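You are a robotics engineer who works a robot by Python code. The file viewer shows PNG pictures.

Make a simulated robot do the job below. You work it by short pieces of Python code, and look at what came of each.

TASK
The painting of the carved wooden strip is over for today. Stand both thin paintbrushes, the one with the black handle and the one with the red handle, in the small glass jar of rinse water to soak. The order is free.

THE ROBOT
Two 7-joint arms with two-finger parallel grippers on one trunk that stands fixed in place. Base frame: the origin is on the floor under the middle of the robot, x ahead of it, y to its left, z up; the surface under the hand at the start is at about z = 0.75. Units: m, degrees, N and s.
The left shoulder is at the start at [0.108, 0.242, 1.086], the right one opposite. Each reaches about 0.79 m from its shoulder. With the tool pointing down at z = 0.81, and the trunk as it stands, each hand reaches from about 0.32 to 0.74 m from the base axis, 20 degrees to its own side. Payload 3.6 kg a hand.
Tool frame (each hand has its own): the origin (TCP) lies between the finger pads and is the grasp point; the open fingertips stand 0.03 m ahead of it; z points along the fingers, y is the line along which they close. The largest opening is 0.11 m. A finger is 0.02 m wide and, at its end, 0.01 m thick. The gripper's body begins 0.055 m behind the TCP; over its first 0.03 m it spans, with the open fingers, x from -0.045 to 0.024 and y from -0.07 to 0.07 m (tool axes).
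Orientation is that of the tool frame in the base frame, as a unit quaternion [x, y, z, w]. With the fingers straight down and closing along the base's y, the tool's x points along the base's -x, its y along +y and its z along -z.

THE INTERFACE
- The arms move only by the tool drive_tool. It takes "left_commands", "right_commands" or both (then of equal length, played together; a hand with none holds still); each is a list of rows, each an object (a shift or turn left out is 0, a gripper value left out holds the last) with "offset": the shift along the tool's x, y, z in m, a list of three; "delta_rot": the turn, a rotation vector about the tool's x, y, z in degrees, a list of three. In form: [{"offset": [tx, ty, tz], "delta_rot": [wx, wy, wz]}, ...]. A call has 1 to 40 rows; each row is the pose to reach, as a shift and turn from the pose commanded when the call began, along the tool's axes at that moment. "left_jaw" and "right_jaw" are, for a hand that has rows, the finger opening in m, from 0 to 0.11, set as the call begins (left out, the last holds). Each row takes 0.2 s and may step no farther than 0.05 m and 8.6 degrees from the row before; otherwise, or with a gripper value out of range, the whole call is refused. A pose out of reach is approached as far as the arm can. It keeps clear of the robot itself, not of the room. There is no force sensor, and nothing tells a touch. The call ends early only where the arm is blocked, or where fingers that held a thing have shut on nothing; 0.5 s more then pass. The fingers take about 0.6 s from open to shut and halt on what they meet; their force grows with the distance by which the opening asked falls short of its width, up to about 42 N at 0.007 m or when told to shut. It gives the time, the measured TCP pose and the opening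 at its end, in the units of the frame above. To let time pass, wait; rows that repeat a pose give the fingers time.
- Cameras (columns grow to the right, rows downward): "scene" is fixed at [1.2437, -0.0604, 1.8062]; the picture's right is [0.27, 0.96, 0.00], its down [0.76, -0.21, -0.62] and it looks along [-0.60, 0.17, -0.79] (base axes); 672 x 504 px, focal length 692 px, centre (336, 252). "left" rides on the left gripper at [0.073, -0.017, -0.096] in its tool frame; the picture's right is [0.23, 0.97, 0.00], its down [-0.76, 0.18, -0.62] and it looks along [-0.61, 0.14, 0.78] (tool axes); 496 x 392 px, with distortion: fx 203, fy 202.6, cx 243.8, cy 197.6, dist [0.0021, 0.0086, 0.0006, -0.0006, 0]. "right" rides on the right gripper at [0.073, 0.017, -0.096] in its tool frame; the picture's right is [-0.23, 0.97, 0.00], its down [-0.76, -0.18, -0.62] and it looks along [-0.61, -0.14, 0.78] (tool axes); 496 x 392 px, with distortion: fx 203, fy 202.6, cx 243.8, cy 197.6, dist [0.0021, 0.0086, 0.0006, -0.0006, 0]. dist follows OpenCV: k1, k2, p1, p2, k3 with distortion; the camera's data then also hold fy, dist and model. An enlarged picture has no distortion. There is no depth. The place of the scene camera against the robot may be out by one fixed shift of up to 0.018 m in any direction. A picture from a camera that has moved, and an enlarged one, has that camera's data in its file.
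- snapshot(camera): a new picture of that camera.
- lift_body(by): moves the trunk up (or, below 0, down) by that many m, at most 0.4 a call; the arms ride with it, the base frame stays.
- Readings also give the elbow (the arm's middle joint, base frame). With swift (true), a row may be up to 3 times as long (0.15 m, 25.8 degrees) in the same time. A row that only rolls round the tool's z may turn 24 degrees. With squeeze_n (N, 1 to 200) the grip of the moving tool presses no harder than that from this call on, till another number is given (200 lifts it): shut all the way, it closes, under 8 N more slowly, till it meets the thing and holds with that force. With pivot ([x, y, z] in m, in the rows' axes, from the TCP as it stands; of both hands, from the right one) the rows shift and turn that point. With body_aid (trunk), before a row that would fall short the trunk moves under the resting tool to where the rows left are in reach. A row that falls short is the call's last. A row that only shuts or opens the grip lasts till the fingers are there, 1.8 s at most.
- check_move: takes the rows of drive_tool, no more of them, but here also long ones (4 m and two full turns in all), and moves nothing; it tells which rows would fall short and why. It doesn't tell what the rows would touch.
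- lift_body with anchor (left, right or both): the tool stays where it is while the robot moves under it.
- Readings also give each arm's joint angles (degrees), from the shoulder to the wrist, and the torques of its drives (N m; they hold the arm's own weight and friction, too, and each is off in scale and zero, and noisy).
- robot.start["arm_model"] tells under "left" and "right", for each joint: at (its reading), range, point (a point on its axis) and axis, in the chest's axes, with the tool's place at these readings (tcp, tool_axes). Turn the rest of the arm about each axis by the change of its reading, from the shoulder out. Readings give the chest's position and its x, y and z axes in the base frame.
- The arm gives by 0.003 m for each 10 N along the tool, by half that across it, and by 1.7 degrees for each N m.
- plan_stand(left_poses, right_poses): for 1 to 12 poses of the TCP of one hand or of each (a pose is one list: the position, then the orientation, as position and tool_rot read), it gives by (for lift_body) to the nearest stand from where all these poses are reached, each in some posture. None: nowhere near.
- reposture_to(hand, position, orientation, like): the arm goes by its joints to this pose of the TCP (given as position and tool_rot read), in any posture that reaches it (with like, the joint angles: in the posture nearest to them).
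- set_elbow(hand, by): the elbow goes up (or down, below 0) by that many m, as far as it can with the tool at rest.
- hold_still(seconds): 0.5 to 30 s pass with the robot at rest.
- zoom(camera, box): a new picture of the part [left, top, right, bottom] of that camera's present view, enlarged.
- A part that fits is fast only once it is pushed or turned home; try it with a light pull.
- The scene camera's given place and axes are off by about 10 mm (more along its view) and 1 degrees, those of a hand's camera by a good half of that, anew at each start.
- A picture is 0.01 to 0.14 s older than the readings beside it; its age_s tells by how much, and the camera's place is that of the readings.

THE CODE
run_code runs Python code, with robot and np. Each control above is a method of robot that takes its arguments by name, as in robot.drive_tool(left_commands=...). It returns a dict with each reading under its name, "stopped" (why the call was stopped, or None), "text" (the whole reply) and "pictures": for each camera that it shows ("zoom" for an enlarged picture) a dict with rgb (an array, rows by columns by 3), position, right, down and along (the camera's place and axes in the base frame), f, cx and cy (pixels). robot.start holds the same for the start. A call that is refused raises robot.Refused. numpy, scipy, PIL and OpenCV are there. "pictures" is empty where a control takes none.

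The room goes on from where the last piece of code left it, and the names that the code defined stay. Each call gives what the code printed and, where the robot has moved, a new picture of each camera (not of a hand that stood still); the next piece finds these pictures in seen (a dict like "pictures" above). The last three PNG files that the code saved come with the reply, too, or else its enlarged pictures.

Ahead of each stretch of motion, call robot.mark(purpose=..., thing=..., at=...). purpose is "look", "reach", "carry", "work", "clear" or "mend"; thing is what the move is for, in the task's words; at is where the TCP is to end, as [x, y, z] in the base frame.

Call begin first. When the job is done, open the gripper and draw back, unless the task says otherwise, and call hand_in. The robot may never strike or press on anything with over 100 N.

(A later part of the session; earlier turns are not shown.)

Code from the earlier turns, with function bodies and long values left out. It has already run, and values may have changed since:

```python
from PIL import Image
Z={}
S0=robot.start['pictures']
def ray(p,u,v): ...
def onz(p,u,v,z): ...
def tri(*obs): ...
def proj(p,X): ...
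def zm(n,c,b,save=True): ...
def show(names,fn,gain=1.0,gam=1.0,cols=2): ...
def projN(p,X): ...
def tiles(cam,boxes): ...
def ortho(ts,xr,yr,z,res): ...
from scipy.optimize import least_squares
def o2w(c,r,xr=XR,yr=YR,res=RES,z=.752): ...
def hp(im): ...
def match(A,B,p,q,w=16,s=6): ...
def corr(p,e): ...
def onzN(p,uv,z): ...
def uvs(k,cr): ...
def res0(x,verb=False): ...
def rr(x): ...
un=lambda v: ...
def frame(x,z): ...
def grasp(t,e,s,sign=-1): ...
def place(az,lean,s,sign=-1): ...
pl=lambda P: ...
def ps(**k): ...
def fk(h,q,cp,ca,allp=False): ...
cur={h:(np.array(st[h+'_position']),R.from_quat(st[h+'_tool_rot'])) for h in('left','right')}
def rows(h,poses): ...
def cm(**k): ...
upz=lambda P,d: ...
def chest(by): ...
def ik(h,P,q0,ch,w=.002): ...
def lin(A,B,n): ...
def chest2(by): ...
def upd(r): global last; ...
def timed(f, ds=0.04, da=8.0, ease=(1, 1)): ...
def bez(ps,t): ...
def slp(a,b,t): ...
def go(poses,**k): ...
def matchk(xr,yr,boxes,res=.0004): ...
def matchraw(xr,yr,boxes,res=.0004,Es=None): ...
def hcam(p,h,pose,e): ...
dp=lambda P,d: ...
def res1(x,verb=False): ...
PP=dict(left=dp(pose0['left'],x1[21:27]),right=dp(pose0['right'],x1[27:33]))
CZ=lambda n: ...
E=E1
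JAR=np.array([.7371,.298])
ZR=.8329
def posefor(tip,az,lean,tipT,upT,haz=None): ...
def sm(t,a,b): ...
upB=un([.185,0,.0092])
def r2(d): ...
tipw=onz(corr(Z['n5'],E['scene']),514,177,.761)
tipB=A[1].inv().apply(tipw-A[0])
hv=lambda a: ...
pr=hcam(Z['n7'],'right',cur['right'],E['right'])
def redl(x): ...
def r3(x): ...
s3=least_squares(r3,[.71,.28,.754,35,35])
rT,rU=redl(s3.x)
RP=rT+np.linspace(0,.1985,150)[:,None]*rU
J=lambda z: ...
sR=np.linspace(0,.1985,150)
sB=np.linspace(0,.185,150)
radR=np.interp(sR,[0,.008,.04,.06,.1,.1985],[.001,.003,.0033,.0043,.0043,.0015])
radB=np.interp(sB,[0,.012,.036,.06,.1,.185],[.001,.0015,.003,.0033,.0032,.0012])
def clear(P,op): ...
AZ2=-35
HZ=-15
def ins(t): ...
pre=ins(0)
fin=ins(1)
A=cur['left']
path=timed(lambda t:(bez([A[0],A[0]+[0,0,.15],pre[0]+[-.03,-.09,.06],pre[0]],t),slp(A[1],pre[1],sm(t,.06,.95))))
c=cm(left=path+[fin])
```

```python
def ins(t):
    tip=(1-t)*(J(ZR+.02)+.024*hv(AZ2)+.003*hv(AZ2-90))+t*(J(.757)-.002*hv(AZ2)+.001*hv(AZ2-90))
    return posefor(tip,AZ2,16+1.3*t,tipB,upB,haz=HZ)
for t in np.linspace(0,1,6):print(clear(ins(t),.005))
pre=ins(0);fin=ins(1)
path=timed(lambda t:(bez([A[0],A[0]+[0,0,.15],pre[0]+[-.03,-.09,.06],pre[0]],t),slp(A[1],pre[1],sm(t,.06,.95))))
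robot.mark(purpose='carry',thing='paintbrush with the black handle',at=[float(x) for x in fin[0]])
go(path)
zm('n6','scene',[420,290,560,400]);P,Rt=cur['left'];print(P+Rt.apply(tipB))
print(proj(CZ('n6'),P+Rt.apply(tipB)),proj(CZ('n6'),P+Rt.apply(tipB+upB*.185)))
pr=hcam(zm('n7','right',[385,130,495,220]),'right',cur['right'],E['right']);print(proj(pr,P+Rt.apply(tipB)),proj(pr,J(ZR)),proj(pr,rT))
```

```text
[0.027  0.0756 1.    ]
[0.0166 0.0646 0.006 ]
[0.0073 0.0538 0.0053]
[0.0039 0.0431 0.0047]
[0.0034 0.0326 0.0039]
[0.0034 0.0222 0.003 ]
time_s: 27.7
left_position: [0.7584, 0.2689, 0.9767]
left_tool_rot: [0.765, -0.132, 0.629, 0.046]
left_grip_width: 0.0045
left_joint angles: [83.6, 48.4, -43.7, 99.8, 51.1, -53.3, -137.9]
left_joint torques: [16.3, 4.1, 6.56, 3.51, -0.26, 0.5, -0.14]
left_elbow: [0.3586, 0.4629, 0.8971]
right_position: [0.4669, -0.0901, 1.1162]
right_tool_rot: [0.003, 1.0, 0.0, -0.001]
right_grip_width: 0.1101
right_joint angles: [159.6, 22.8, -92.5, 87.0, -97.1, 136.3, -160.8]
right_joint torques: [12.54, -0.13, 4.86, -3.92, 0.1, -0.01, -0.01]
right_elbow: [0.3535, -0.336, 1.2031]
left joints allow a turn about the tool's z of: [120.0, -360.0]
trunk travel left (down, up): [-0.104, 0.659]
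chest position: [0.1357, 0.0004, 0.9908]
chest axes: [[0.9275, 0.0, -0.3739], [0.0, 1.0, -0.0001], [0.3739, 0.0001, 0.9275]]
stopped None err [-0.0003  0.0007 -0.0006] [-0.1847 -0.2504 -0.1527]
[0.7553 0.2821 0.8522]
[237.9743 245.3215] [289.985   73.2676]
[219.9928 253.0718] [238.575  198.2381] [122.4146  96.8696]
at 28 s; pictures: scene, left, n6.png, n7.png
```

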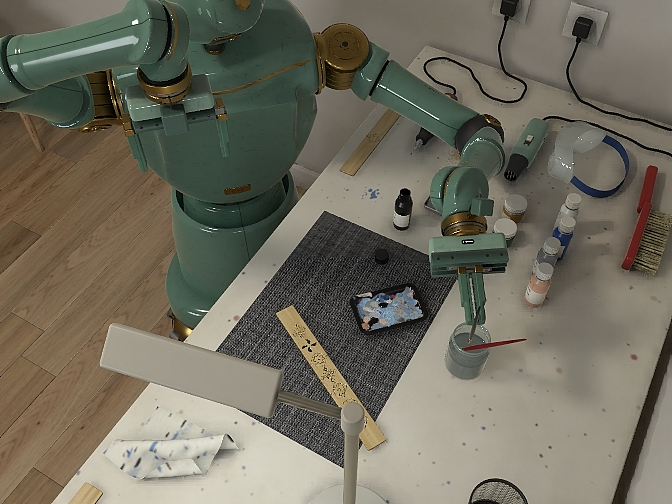

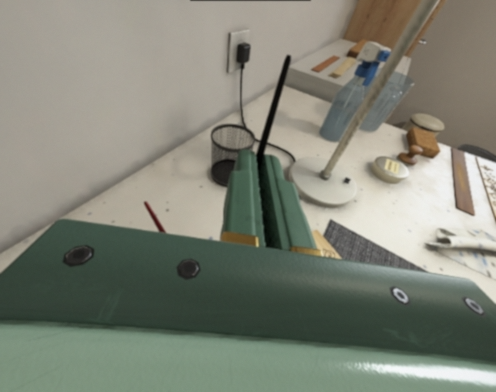

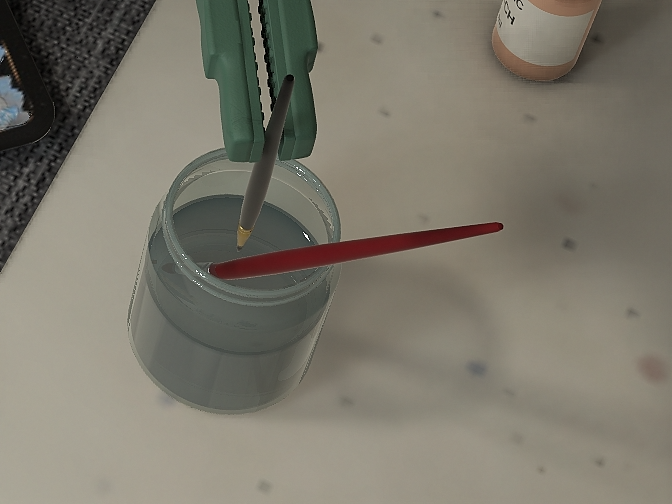

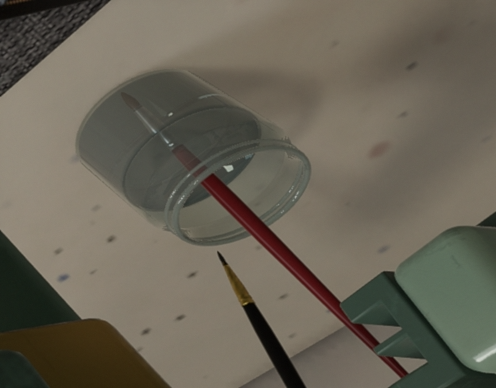

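```python
ch=(last['chest position'],last['chest axes'])
def track(q,poses):
    q=np.array(q,float)
    for P in poses:
        for _ in range(6):
            def er(q):p,r=fk('left',q,*ch);return np.r_[p-P[0],(r*P[1].inv()).as_rotvec()]
            e=er(q);Jm=np.array([(er(q+d*.01)-e)/.01 for d in np.eye(7)]).T;q=q-np.linalg.pinv(Jm)@e*.7
    return q,fk('left',q,*ch,True)[2]
q,Pp=track([103.7,-5.4,-75.5,52.1,114.8,-119.5,-161.3],path);print(q,Pp[3])
q,Pp=track(last['left_joint angles'],[ins(t) for t in np.linspace(0,1,8)]);print(q,Pp[1],Pp[3],Pp[5])
sc=corr(S0['scene'],E['scene']);lc=hcam(S0['left'],'left',PP['left'],E['left'])
def sd(X,a,b):t=np.clip((X-a)@(b-a)/((b-a)@(b-a)),0,1);return np.linalg.norm(X-a-t*(b-a))
for n,a,b in(('bottle',(405,192),(239,41)),('red',(484,249),(284,137)),('green',(505,228),(321,125)),('ochre',(516,203),(359,102)),('peach',(545,270),(297,203)),('grey',(553,244),(323,186)),('tray',(455,204),(312,45))):
    X,e=tri((sc,*a),(lc,*b));print(n,X,e,sd(X,Pp[3],Pp[5]),sd(X,Pp[1],Pp[3]))
```

```text
[  82.9351   47.4687  -42.3709   99.708    51.3832  -54.5489 -138.4842] [0.3612 0.4587 0.8935]
[  69.1949   51.6991  -42.5622  102.8007   38.3951  -43.2787 -135.2886] [0.1537 0.242  0.9838] [0.3217 0.4747 0.858 ] [0.5611 0.3264 0.9249]
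bottle [0.4095 0.2951 0.846 ] [0.0001, 0.0001] 0.1179057851196171 0.18291723195530493
red [0.5376 0.4124 0.7867] [0.0007, 0.0007] 0.1340057380539839 0.23580327319390623
green [0.4999 0.473  0.7859] [0.0002, 0.0002] 0.1401497153291086 0.19223790404285013
ochre [0.4474 0.5197 0.7882] [0.0004, 0.0004] 0.13604688365208412 0.15069470153157247
peach [0.6491 0.4705 0.8439] [0.0006, 0.0006] 0.18625441280642258 0.3277658212484504
grey [0.5988 0.5092 0.8411] [0.0019, 0.0019] 0.18753215102893248 0.2797623076527549
tray [0.3899 0.4151 0.755 ] [0.0024, 0.0024] 0.12176365284967275 0.1371767807124643
at 28 s; pictures: none, as the robot has not moved
```

```python
path=timed(ins,ds=.02)
robot.mark(purpose='carry',thing='paintbrush with the black handle',at=[float(x) for x in fin[0]])
go(path)
zm('n6','scene',[420,290,560,400]);P,Rt=cur['left'];print(P+Rt.apply(tipB),clear(cur['left'],.024))
pr=hcam(zm('n7','right',[385,130,495,220]),'right',cur['right'],E['right']);print(proj(pr,P+Rt.apply(tipB)))
```

```text
time_s: 29.4
left_position: [0.7425, 0.2856, 0.8819]
left_tool_rot: [0.771, -0.135, 0.621, 0.041]
left_grip_width: 0.0045
left_joint angles: [69.8, 52.5, -43.3, 102.6, 38.6, -42.1, -135.3]
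left_joint torques: [14.79, 5.46, 6.8, 3.61, -0.27, 0.49, -0.26]
left_elbow: [0.3181, 0.479, 0.8622]
right_position: [0.4669, -0.09, 1.1162]
right_tool_rot: [0.003, 1.0, 0.0, -0.001]
right_grip_width: 0.1101
right_joint angles: [159.6, 22.8, -92.5, 87.0, -97.1, 136.3, -160.8]
right_joint torques: [12.6, 0.26, 4.87, -3.75, 0.09, -0.02, -0.02]
right_elbow: [0.3535, -0.336, 1.2031]
left joints allow a turn about the tool's z of: [130.0, -360.0]
trunk travel left (down, up): [-0.104, 0.659]
chest position: [0.1357, 0.0005, 0.9908]
chest axes: [[0.9275, -0.0001, -0.3738], [0.0, 1.0, -0.0002], [0.3738, 0.0002, 0.9275]]
stopped None err [0.0016 0.0026 0.0008] [-0.1555 -0.2503 -0.1308]
[0.7371 0.3006 0.7577] [0.0034 0.0121 0.0028]
[149.3805 127.634 ]
at 29 s; pictures: scene, left, n6.png, n7.png
```

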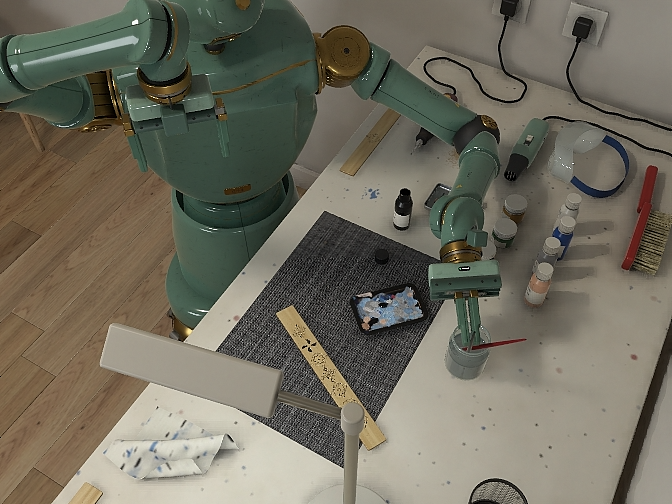

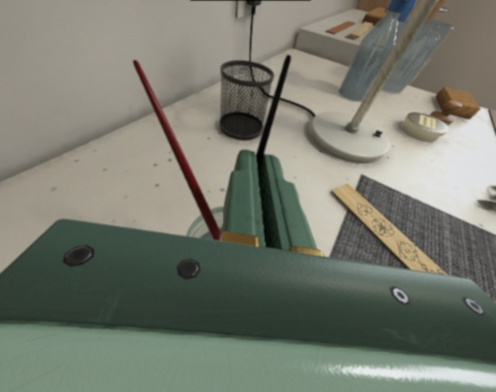

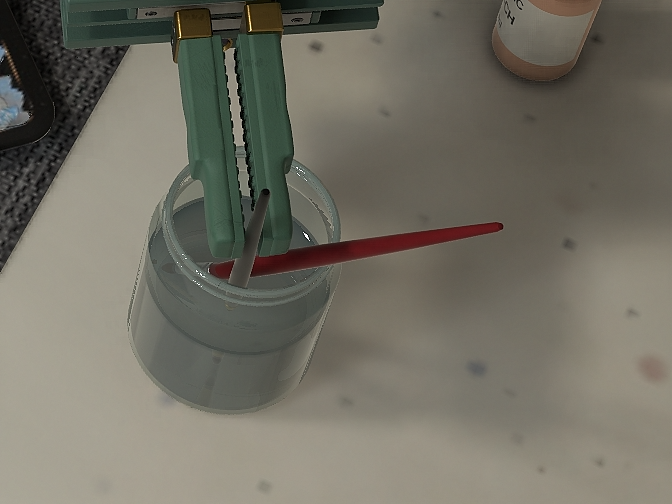

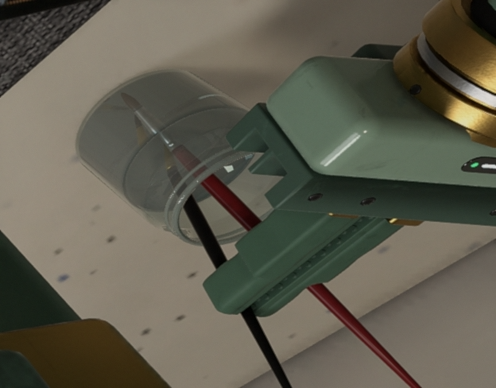

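```python
A=cur['left'];back=A[1].apply([0,0,-1]);END=A[0]+back*.10+[0,0,.07]
robot.mark(purpose='clear',thing='paintbrush with the black handle',at=[float(x) for x in END])
r=robot.drive_tool(left_commands=[{}],left_jaw=.026);upd(r)
zm('n6','scene',[420,290,560,400]);zm('n7','right',[385,130,495,220]);
A=cur['left'];path=timed(lambda t:(bez([A[0],A[0]+back*.06,END],t),A[1]),ds=.035)
print(cm(left=path));q,Pp=track(last['left_joint angles'],path);print(q,Pp[3],Pp[5],sd(np.array([.4095,.2951,.846]),Pp[3],Pp[5]))
q,Pp=track(last['left_joint angles'],path[:2]);print(q,Pp[3],Pp[5],sd(np.array([.4095,.2951,.846]),Pp[3],Pp[5]))
```

```text
time_s: 30.3
left_position: [0.7403, 0.2856, 0.8816]
left_tool_rot: [0.774, -0.134, 0.618, 0.039]
left_grip_width: 0.0265
left_joint angles: [70.1, 52.2, -43.3, 102.6, 38.8, -43.2, -134.9]
left_joint torques: [15.01, 5.61, 6.57, 3.97, -0.25, 0.59, -0.21]
left_elbow: [0.3205, 0.4756, 0.8574]
right_position: [0.4669, -0.09, 1.1162]
right_tool_rot: [0.003, 1.0, 0.0, -0.001]
right_grip_width: 0.1101
right_joint angles: [159.6, 22.8, -92.5, 87.0, -97.1, 136.3, -160.8]
right_joint torques: [12.41, 0.58, 4.9, -3.65, 0.09, -0.04, -0.01]
right_elbow: [0.3535, -0.336, 1.2031]
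left joints allow a turn about the tool's z of: [130.0, -360.0]
trunk travel left (down, up): [-0.104, 0.659]
chest position: [0.1357, 0.0004, 0.9908]
chest axes: [[0.9275, 0.0, -0.3738], [0.0, 1.0, -0.0001], [0.3738, 0.0001, 0.9275]]
every row is in reach
[  71.8989   70.5127  -36.4862  123.741    54.5473  -54.2682 -126.0522] [0.2609 0.5303 0.9244] [0.4681 0.3516 1.0189] 0.18023912785553867
[  66.7164   59.5555  -40.299   112.6304   40.6386  -46.5581 -129.8285] [0.2923 0.5015 0.8759] [0.521  0.3383 0.9454] 0.12841880635956204
at 30 s; pictures: scene, left, n6.png, n7.png
```

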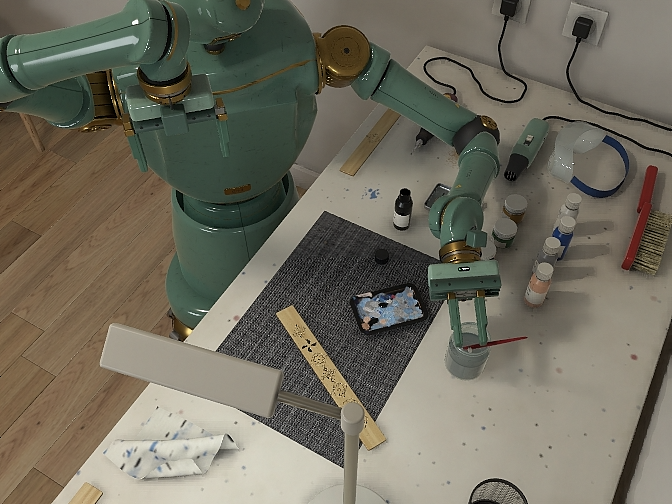

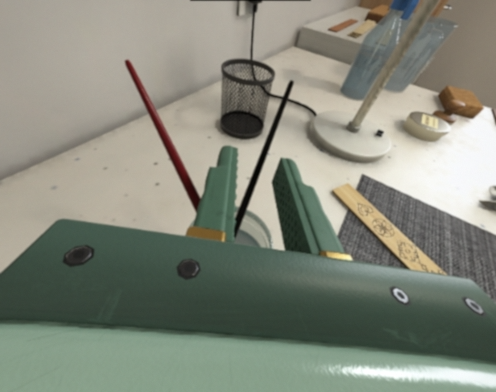

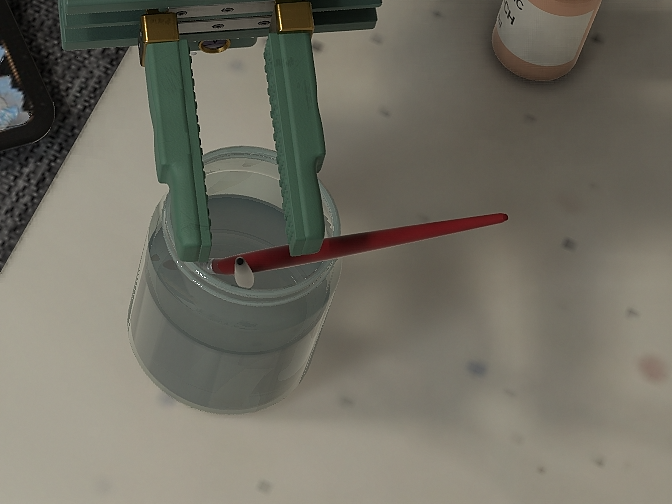

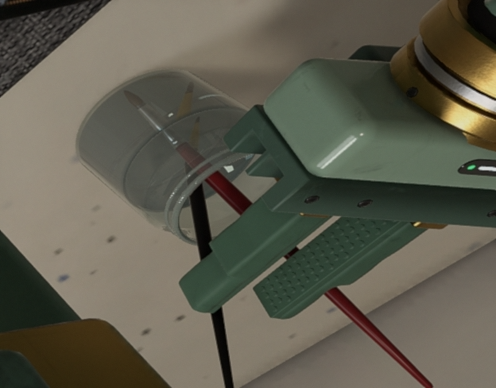

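```python
robot.mark(purpose='clear',thing='paintbrush with the black handle',at=[float(x) for x in END])
go(path)
zm('n6','scene',[420,290,560,400]);zm('n7','right',[385,135,495,240]);zm('n9','left',[110,110,330,270]);
```

```text
time_s: 31.9
left_position: [0.6481, 0.3088, 0.9745]
left_tool_rot: [0.774, -0.135, 0.618, 0.04]
left_grip_width: 0.0265
left_joint angles: [72.9, 71.0, -37.4, 123.7, 54.8, -54.0, -125.9]
left_joint torques: [11.25, 6.13, 6.45, 1.4, -0.4, 0.44, -0.18]
left_elbow: [0.2614, 0.5343, 0.9264]
right_position: [0.4669, -0.09, 1.1161]
right_tool_rot: [0.003, 1.0, 0.0, -0.001]
right_grip_width: 0.1101
right_joint angles: [159.5, 22.8, -92.5, 87.0, -97.1, 136.3, -160.8]
right_joint torques: [12.82, 0.49, 4.92, -3.82, 0.1, -0.03, -0.01]
right_elbow: [0.3535, -0.336, 1.2031]
left joints allow a turn about the tool's z of: [50.0, -360.0]
trunk travel left (down, up): [-0.104, 0.659]
chest position: [0.1357, 0.0004, 0.9908]
chest axes: [[0.9275, -0.0001, -0.3738], [0.0, 1.0, -0.0001], [0.3738, 0.0001, 0.9275]]
stopped None err [0.0003 0.0001 0.0001] [-0.0179  0.0109 -0.1594]
at 32 s; pictures: scene, left, n6.png, n7.png, n9.png
```

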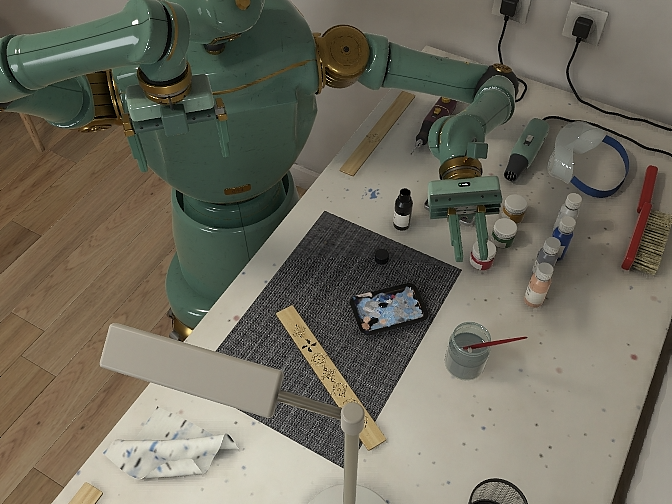

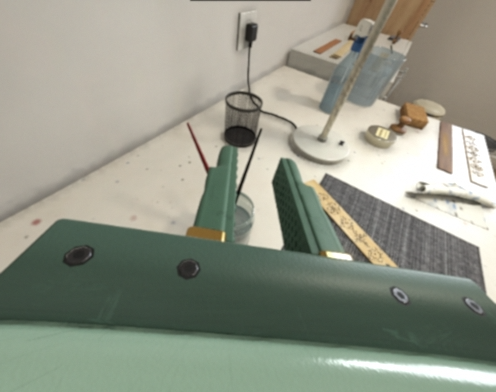

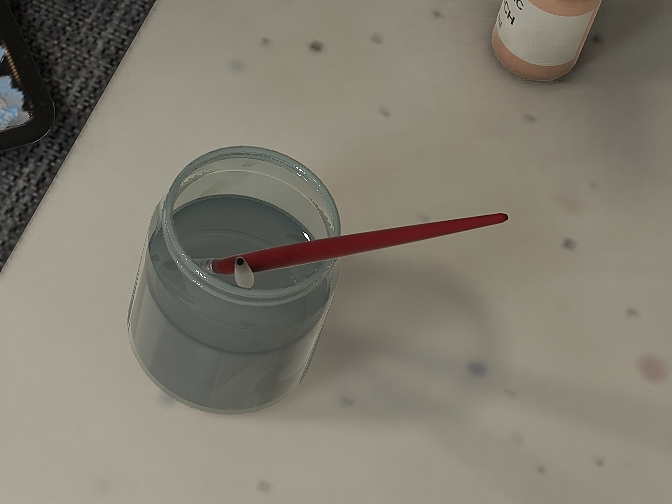

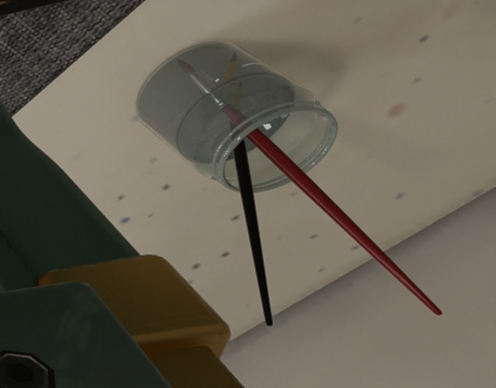

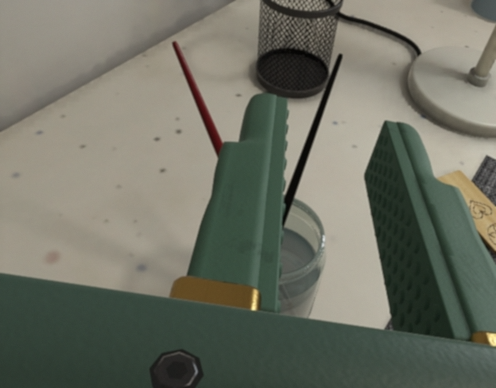

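```python
pr=hcam(Z['n7'],'right',cur['right'],E['right']);pL=hcam(Z['n9'],'left',cur['left'],E['left'])
for n,a,b,c,L,m in(('red',(508,217),(442,315),(175,41),.1985,(248,132)),('black',(240,261),(270,326),(340,54),.185,(241,152))):
    X,e=tri((CZ('n6'),*a),(pr,*b),(pL,*c));print(n,'end',X,e)
    d=X[:2]-JAR;rimp=np.r_[JAR+un(d)*.0245,ZR];u=un(X-rimp);print('  lean',np.degrees(np.arccos(u[2])),'tip',X-u*L)
now=robot.snapshot(camera='scene')['pictures']['scene']['rgb']
Image.fromarray(np.clip(np.abs(now.astype(int)-S0['scene']['rgb'])*3,0,255).astype(np.uint8)).save('d.png')
```

```text
red end [0.8034 0.3452 0.9205] [0.0007, 0.001, 0.0011]
  lean 33.01658613674128 tip [0.7153 0.2825 0.754 ]
black end [0.7941 0.2569 0.9172] [0.0004, 0.0003, 0.0003]
  lean 28.50385614174081 tip [0.7225 0.3085 0.7547]
at 32 s; pictures: d.png
```

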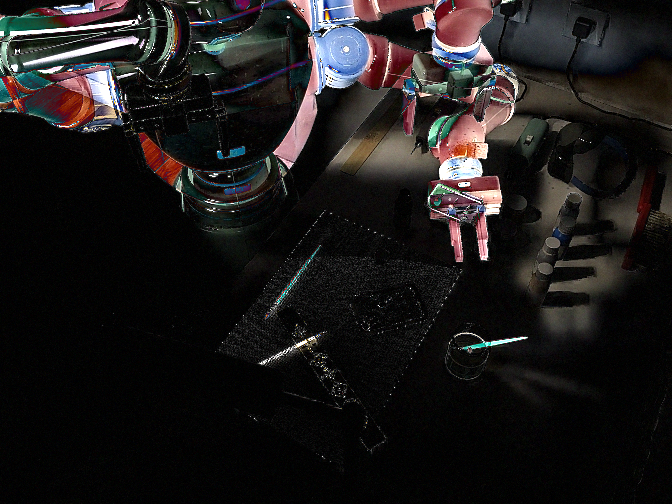

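Request:
hand_in()

```text
Handed in.
```

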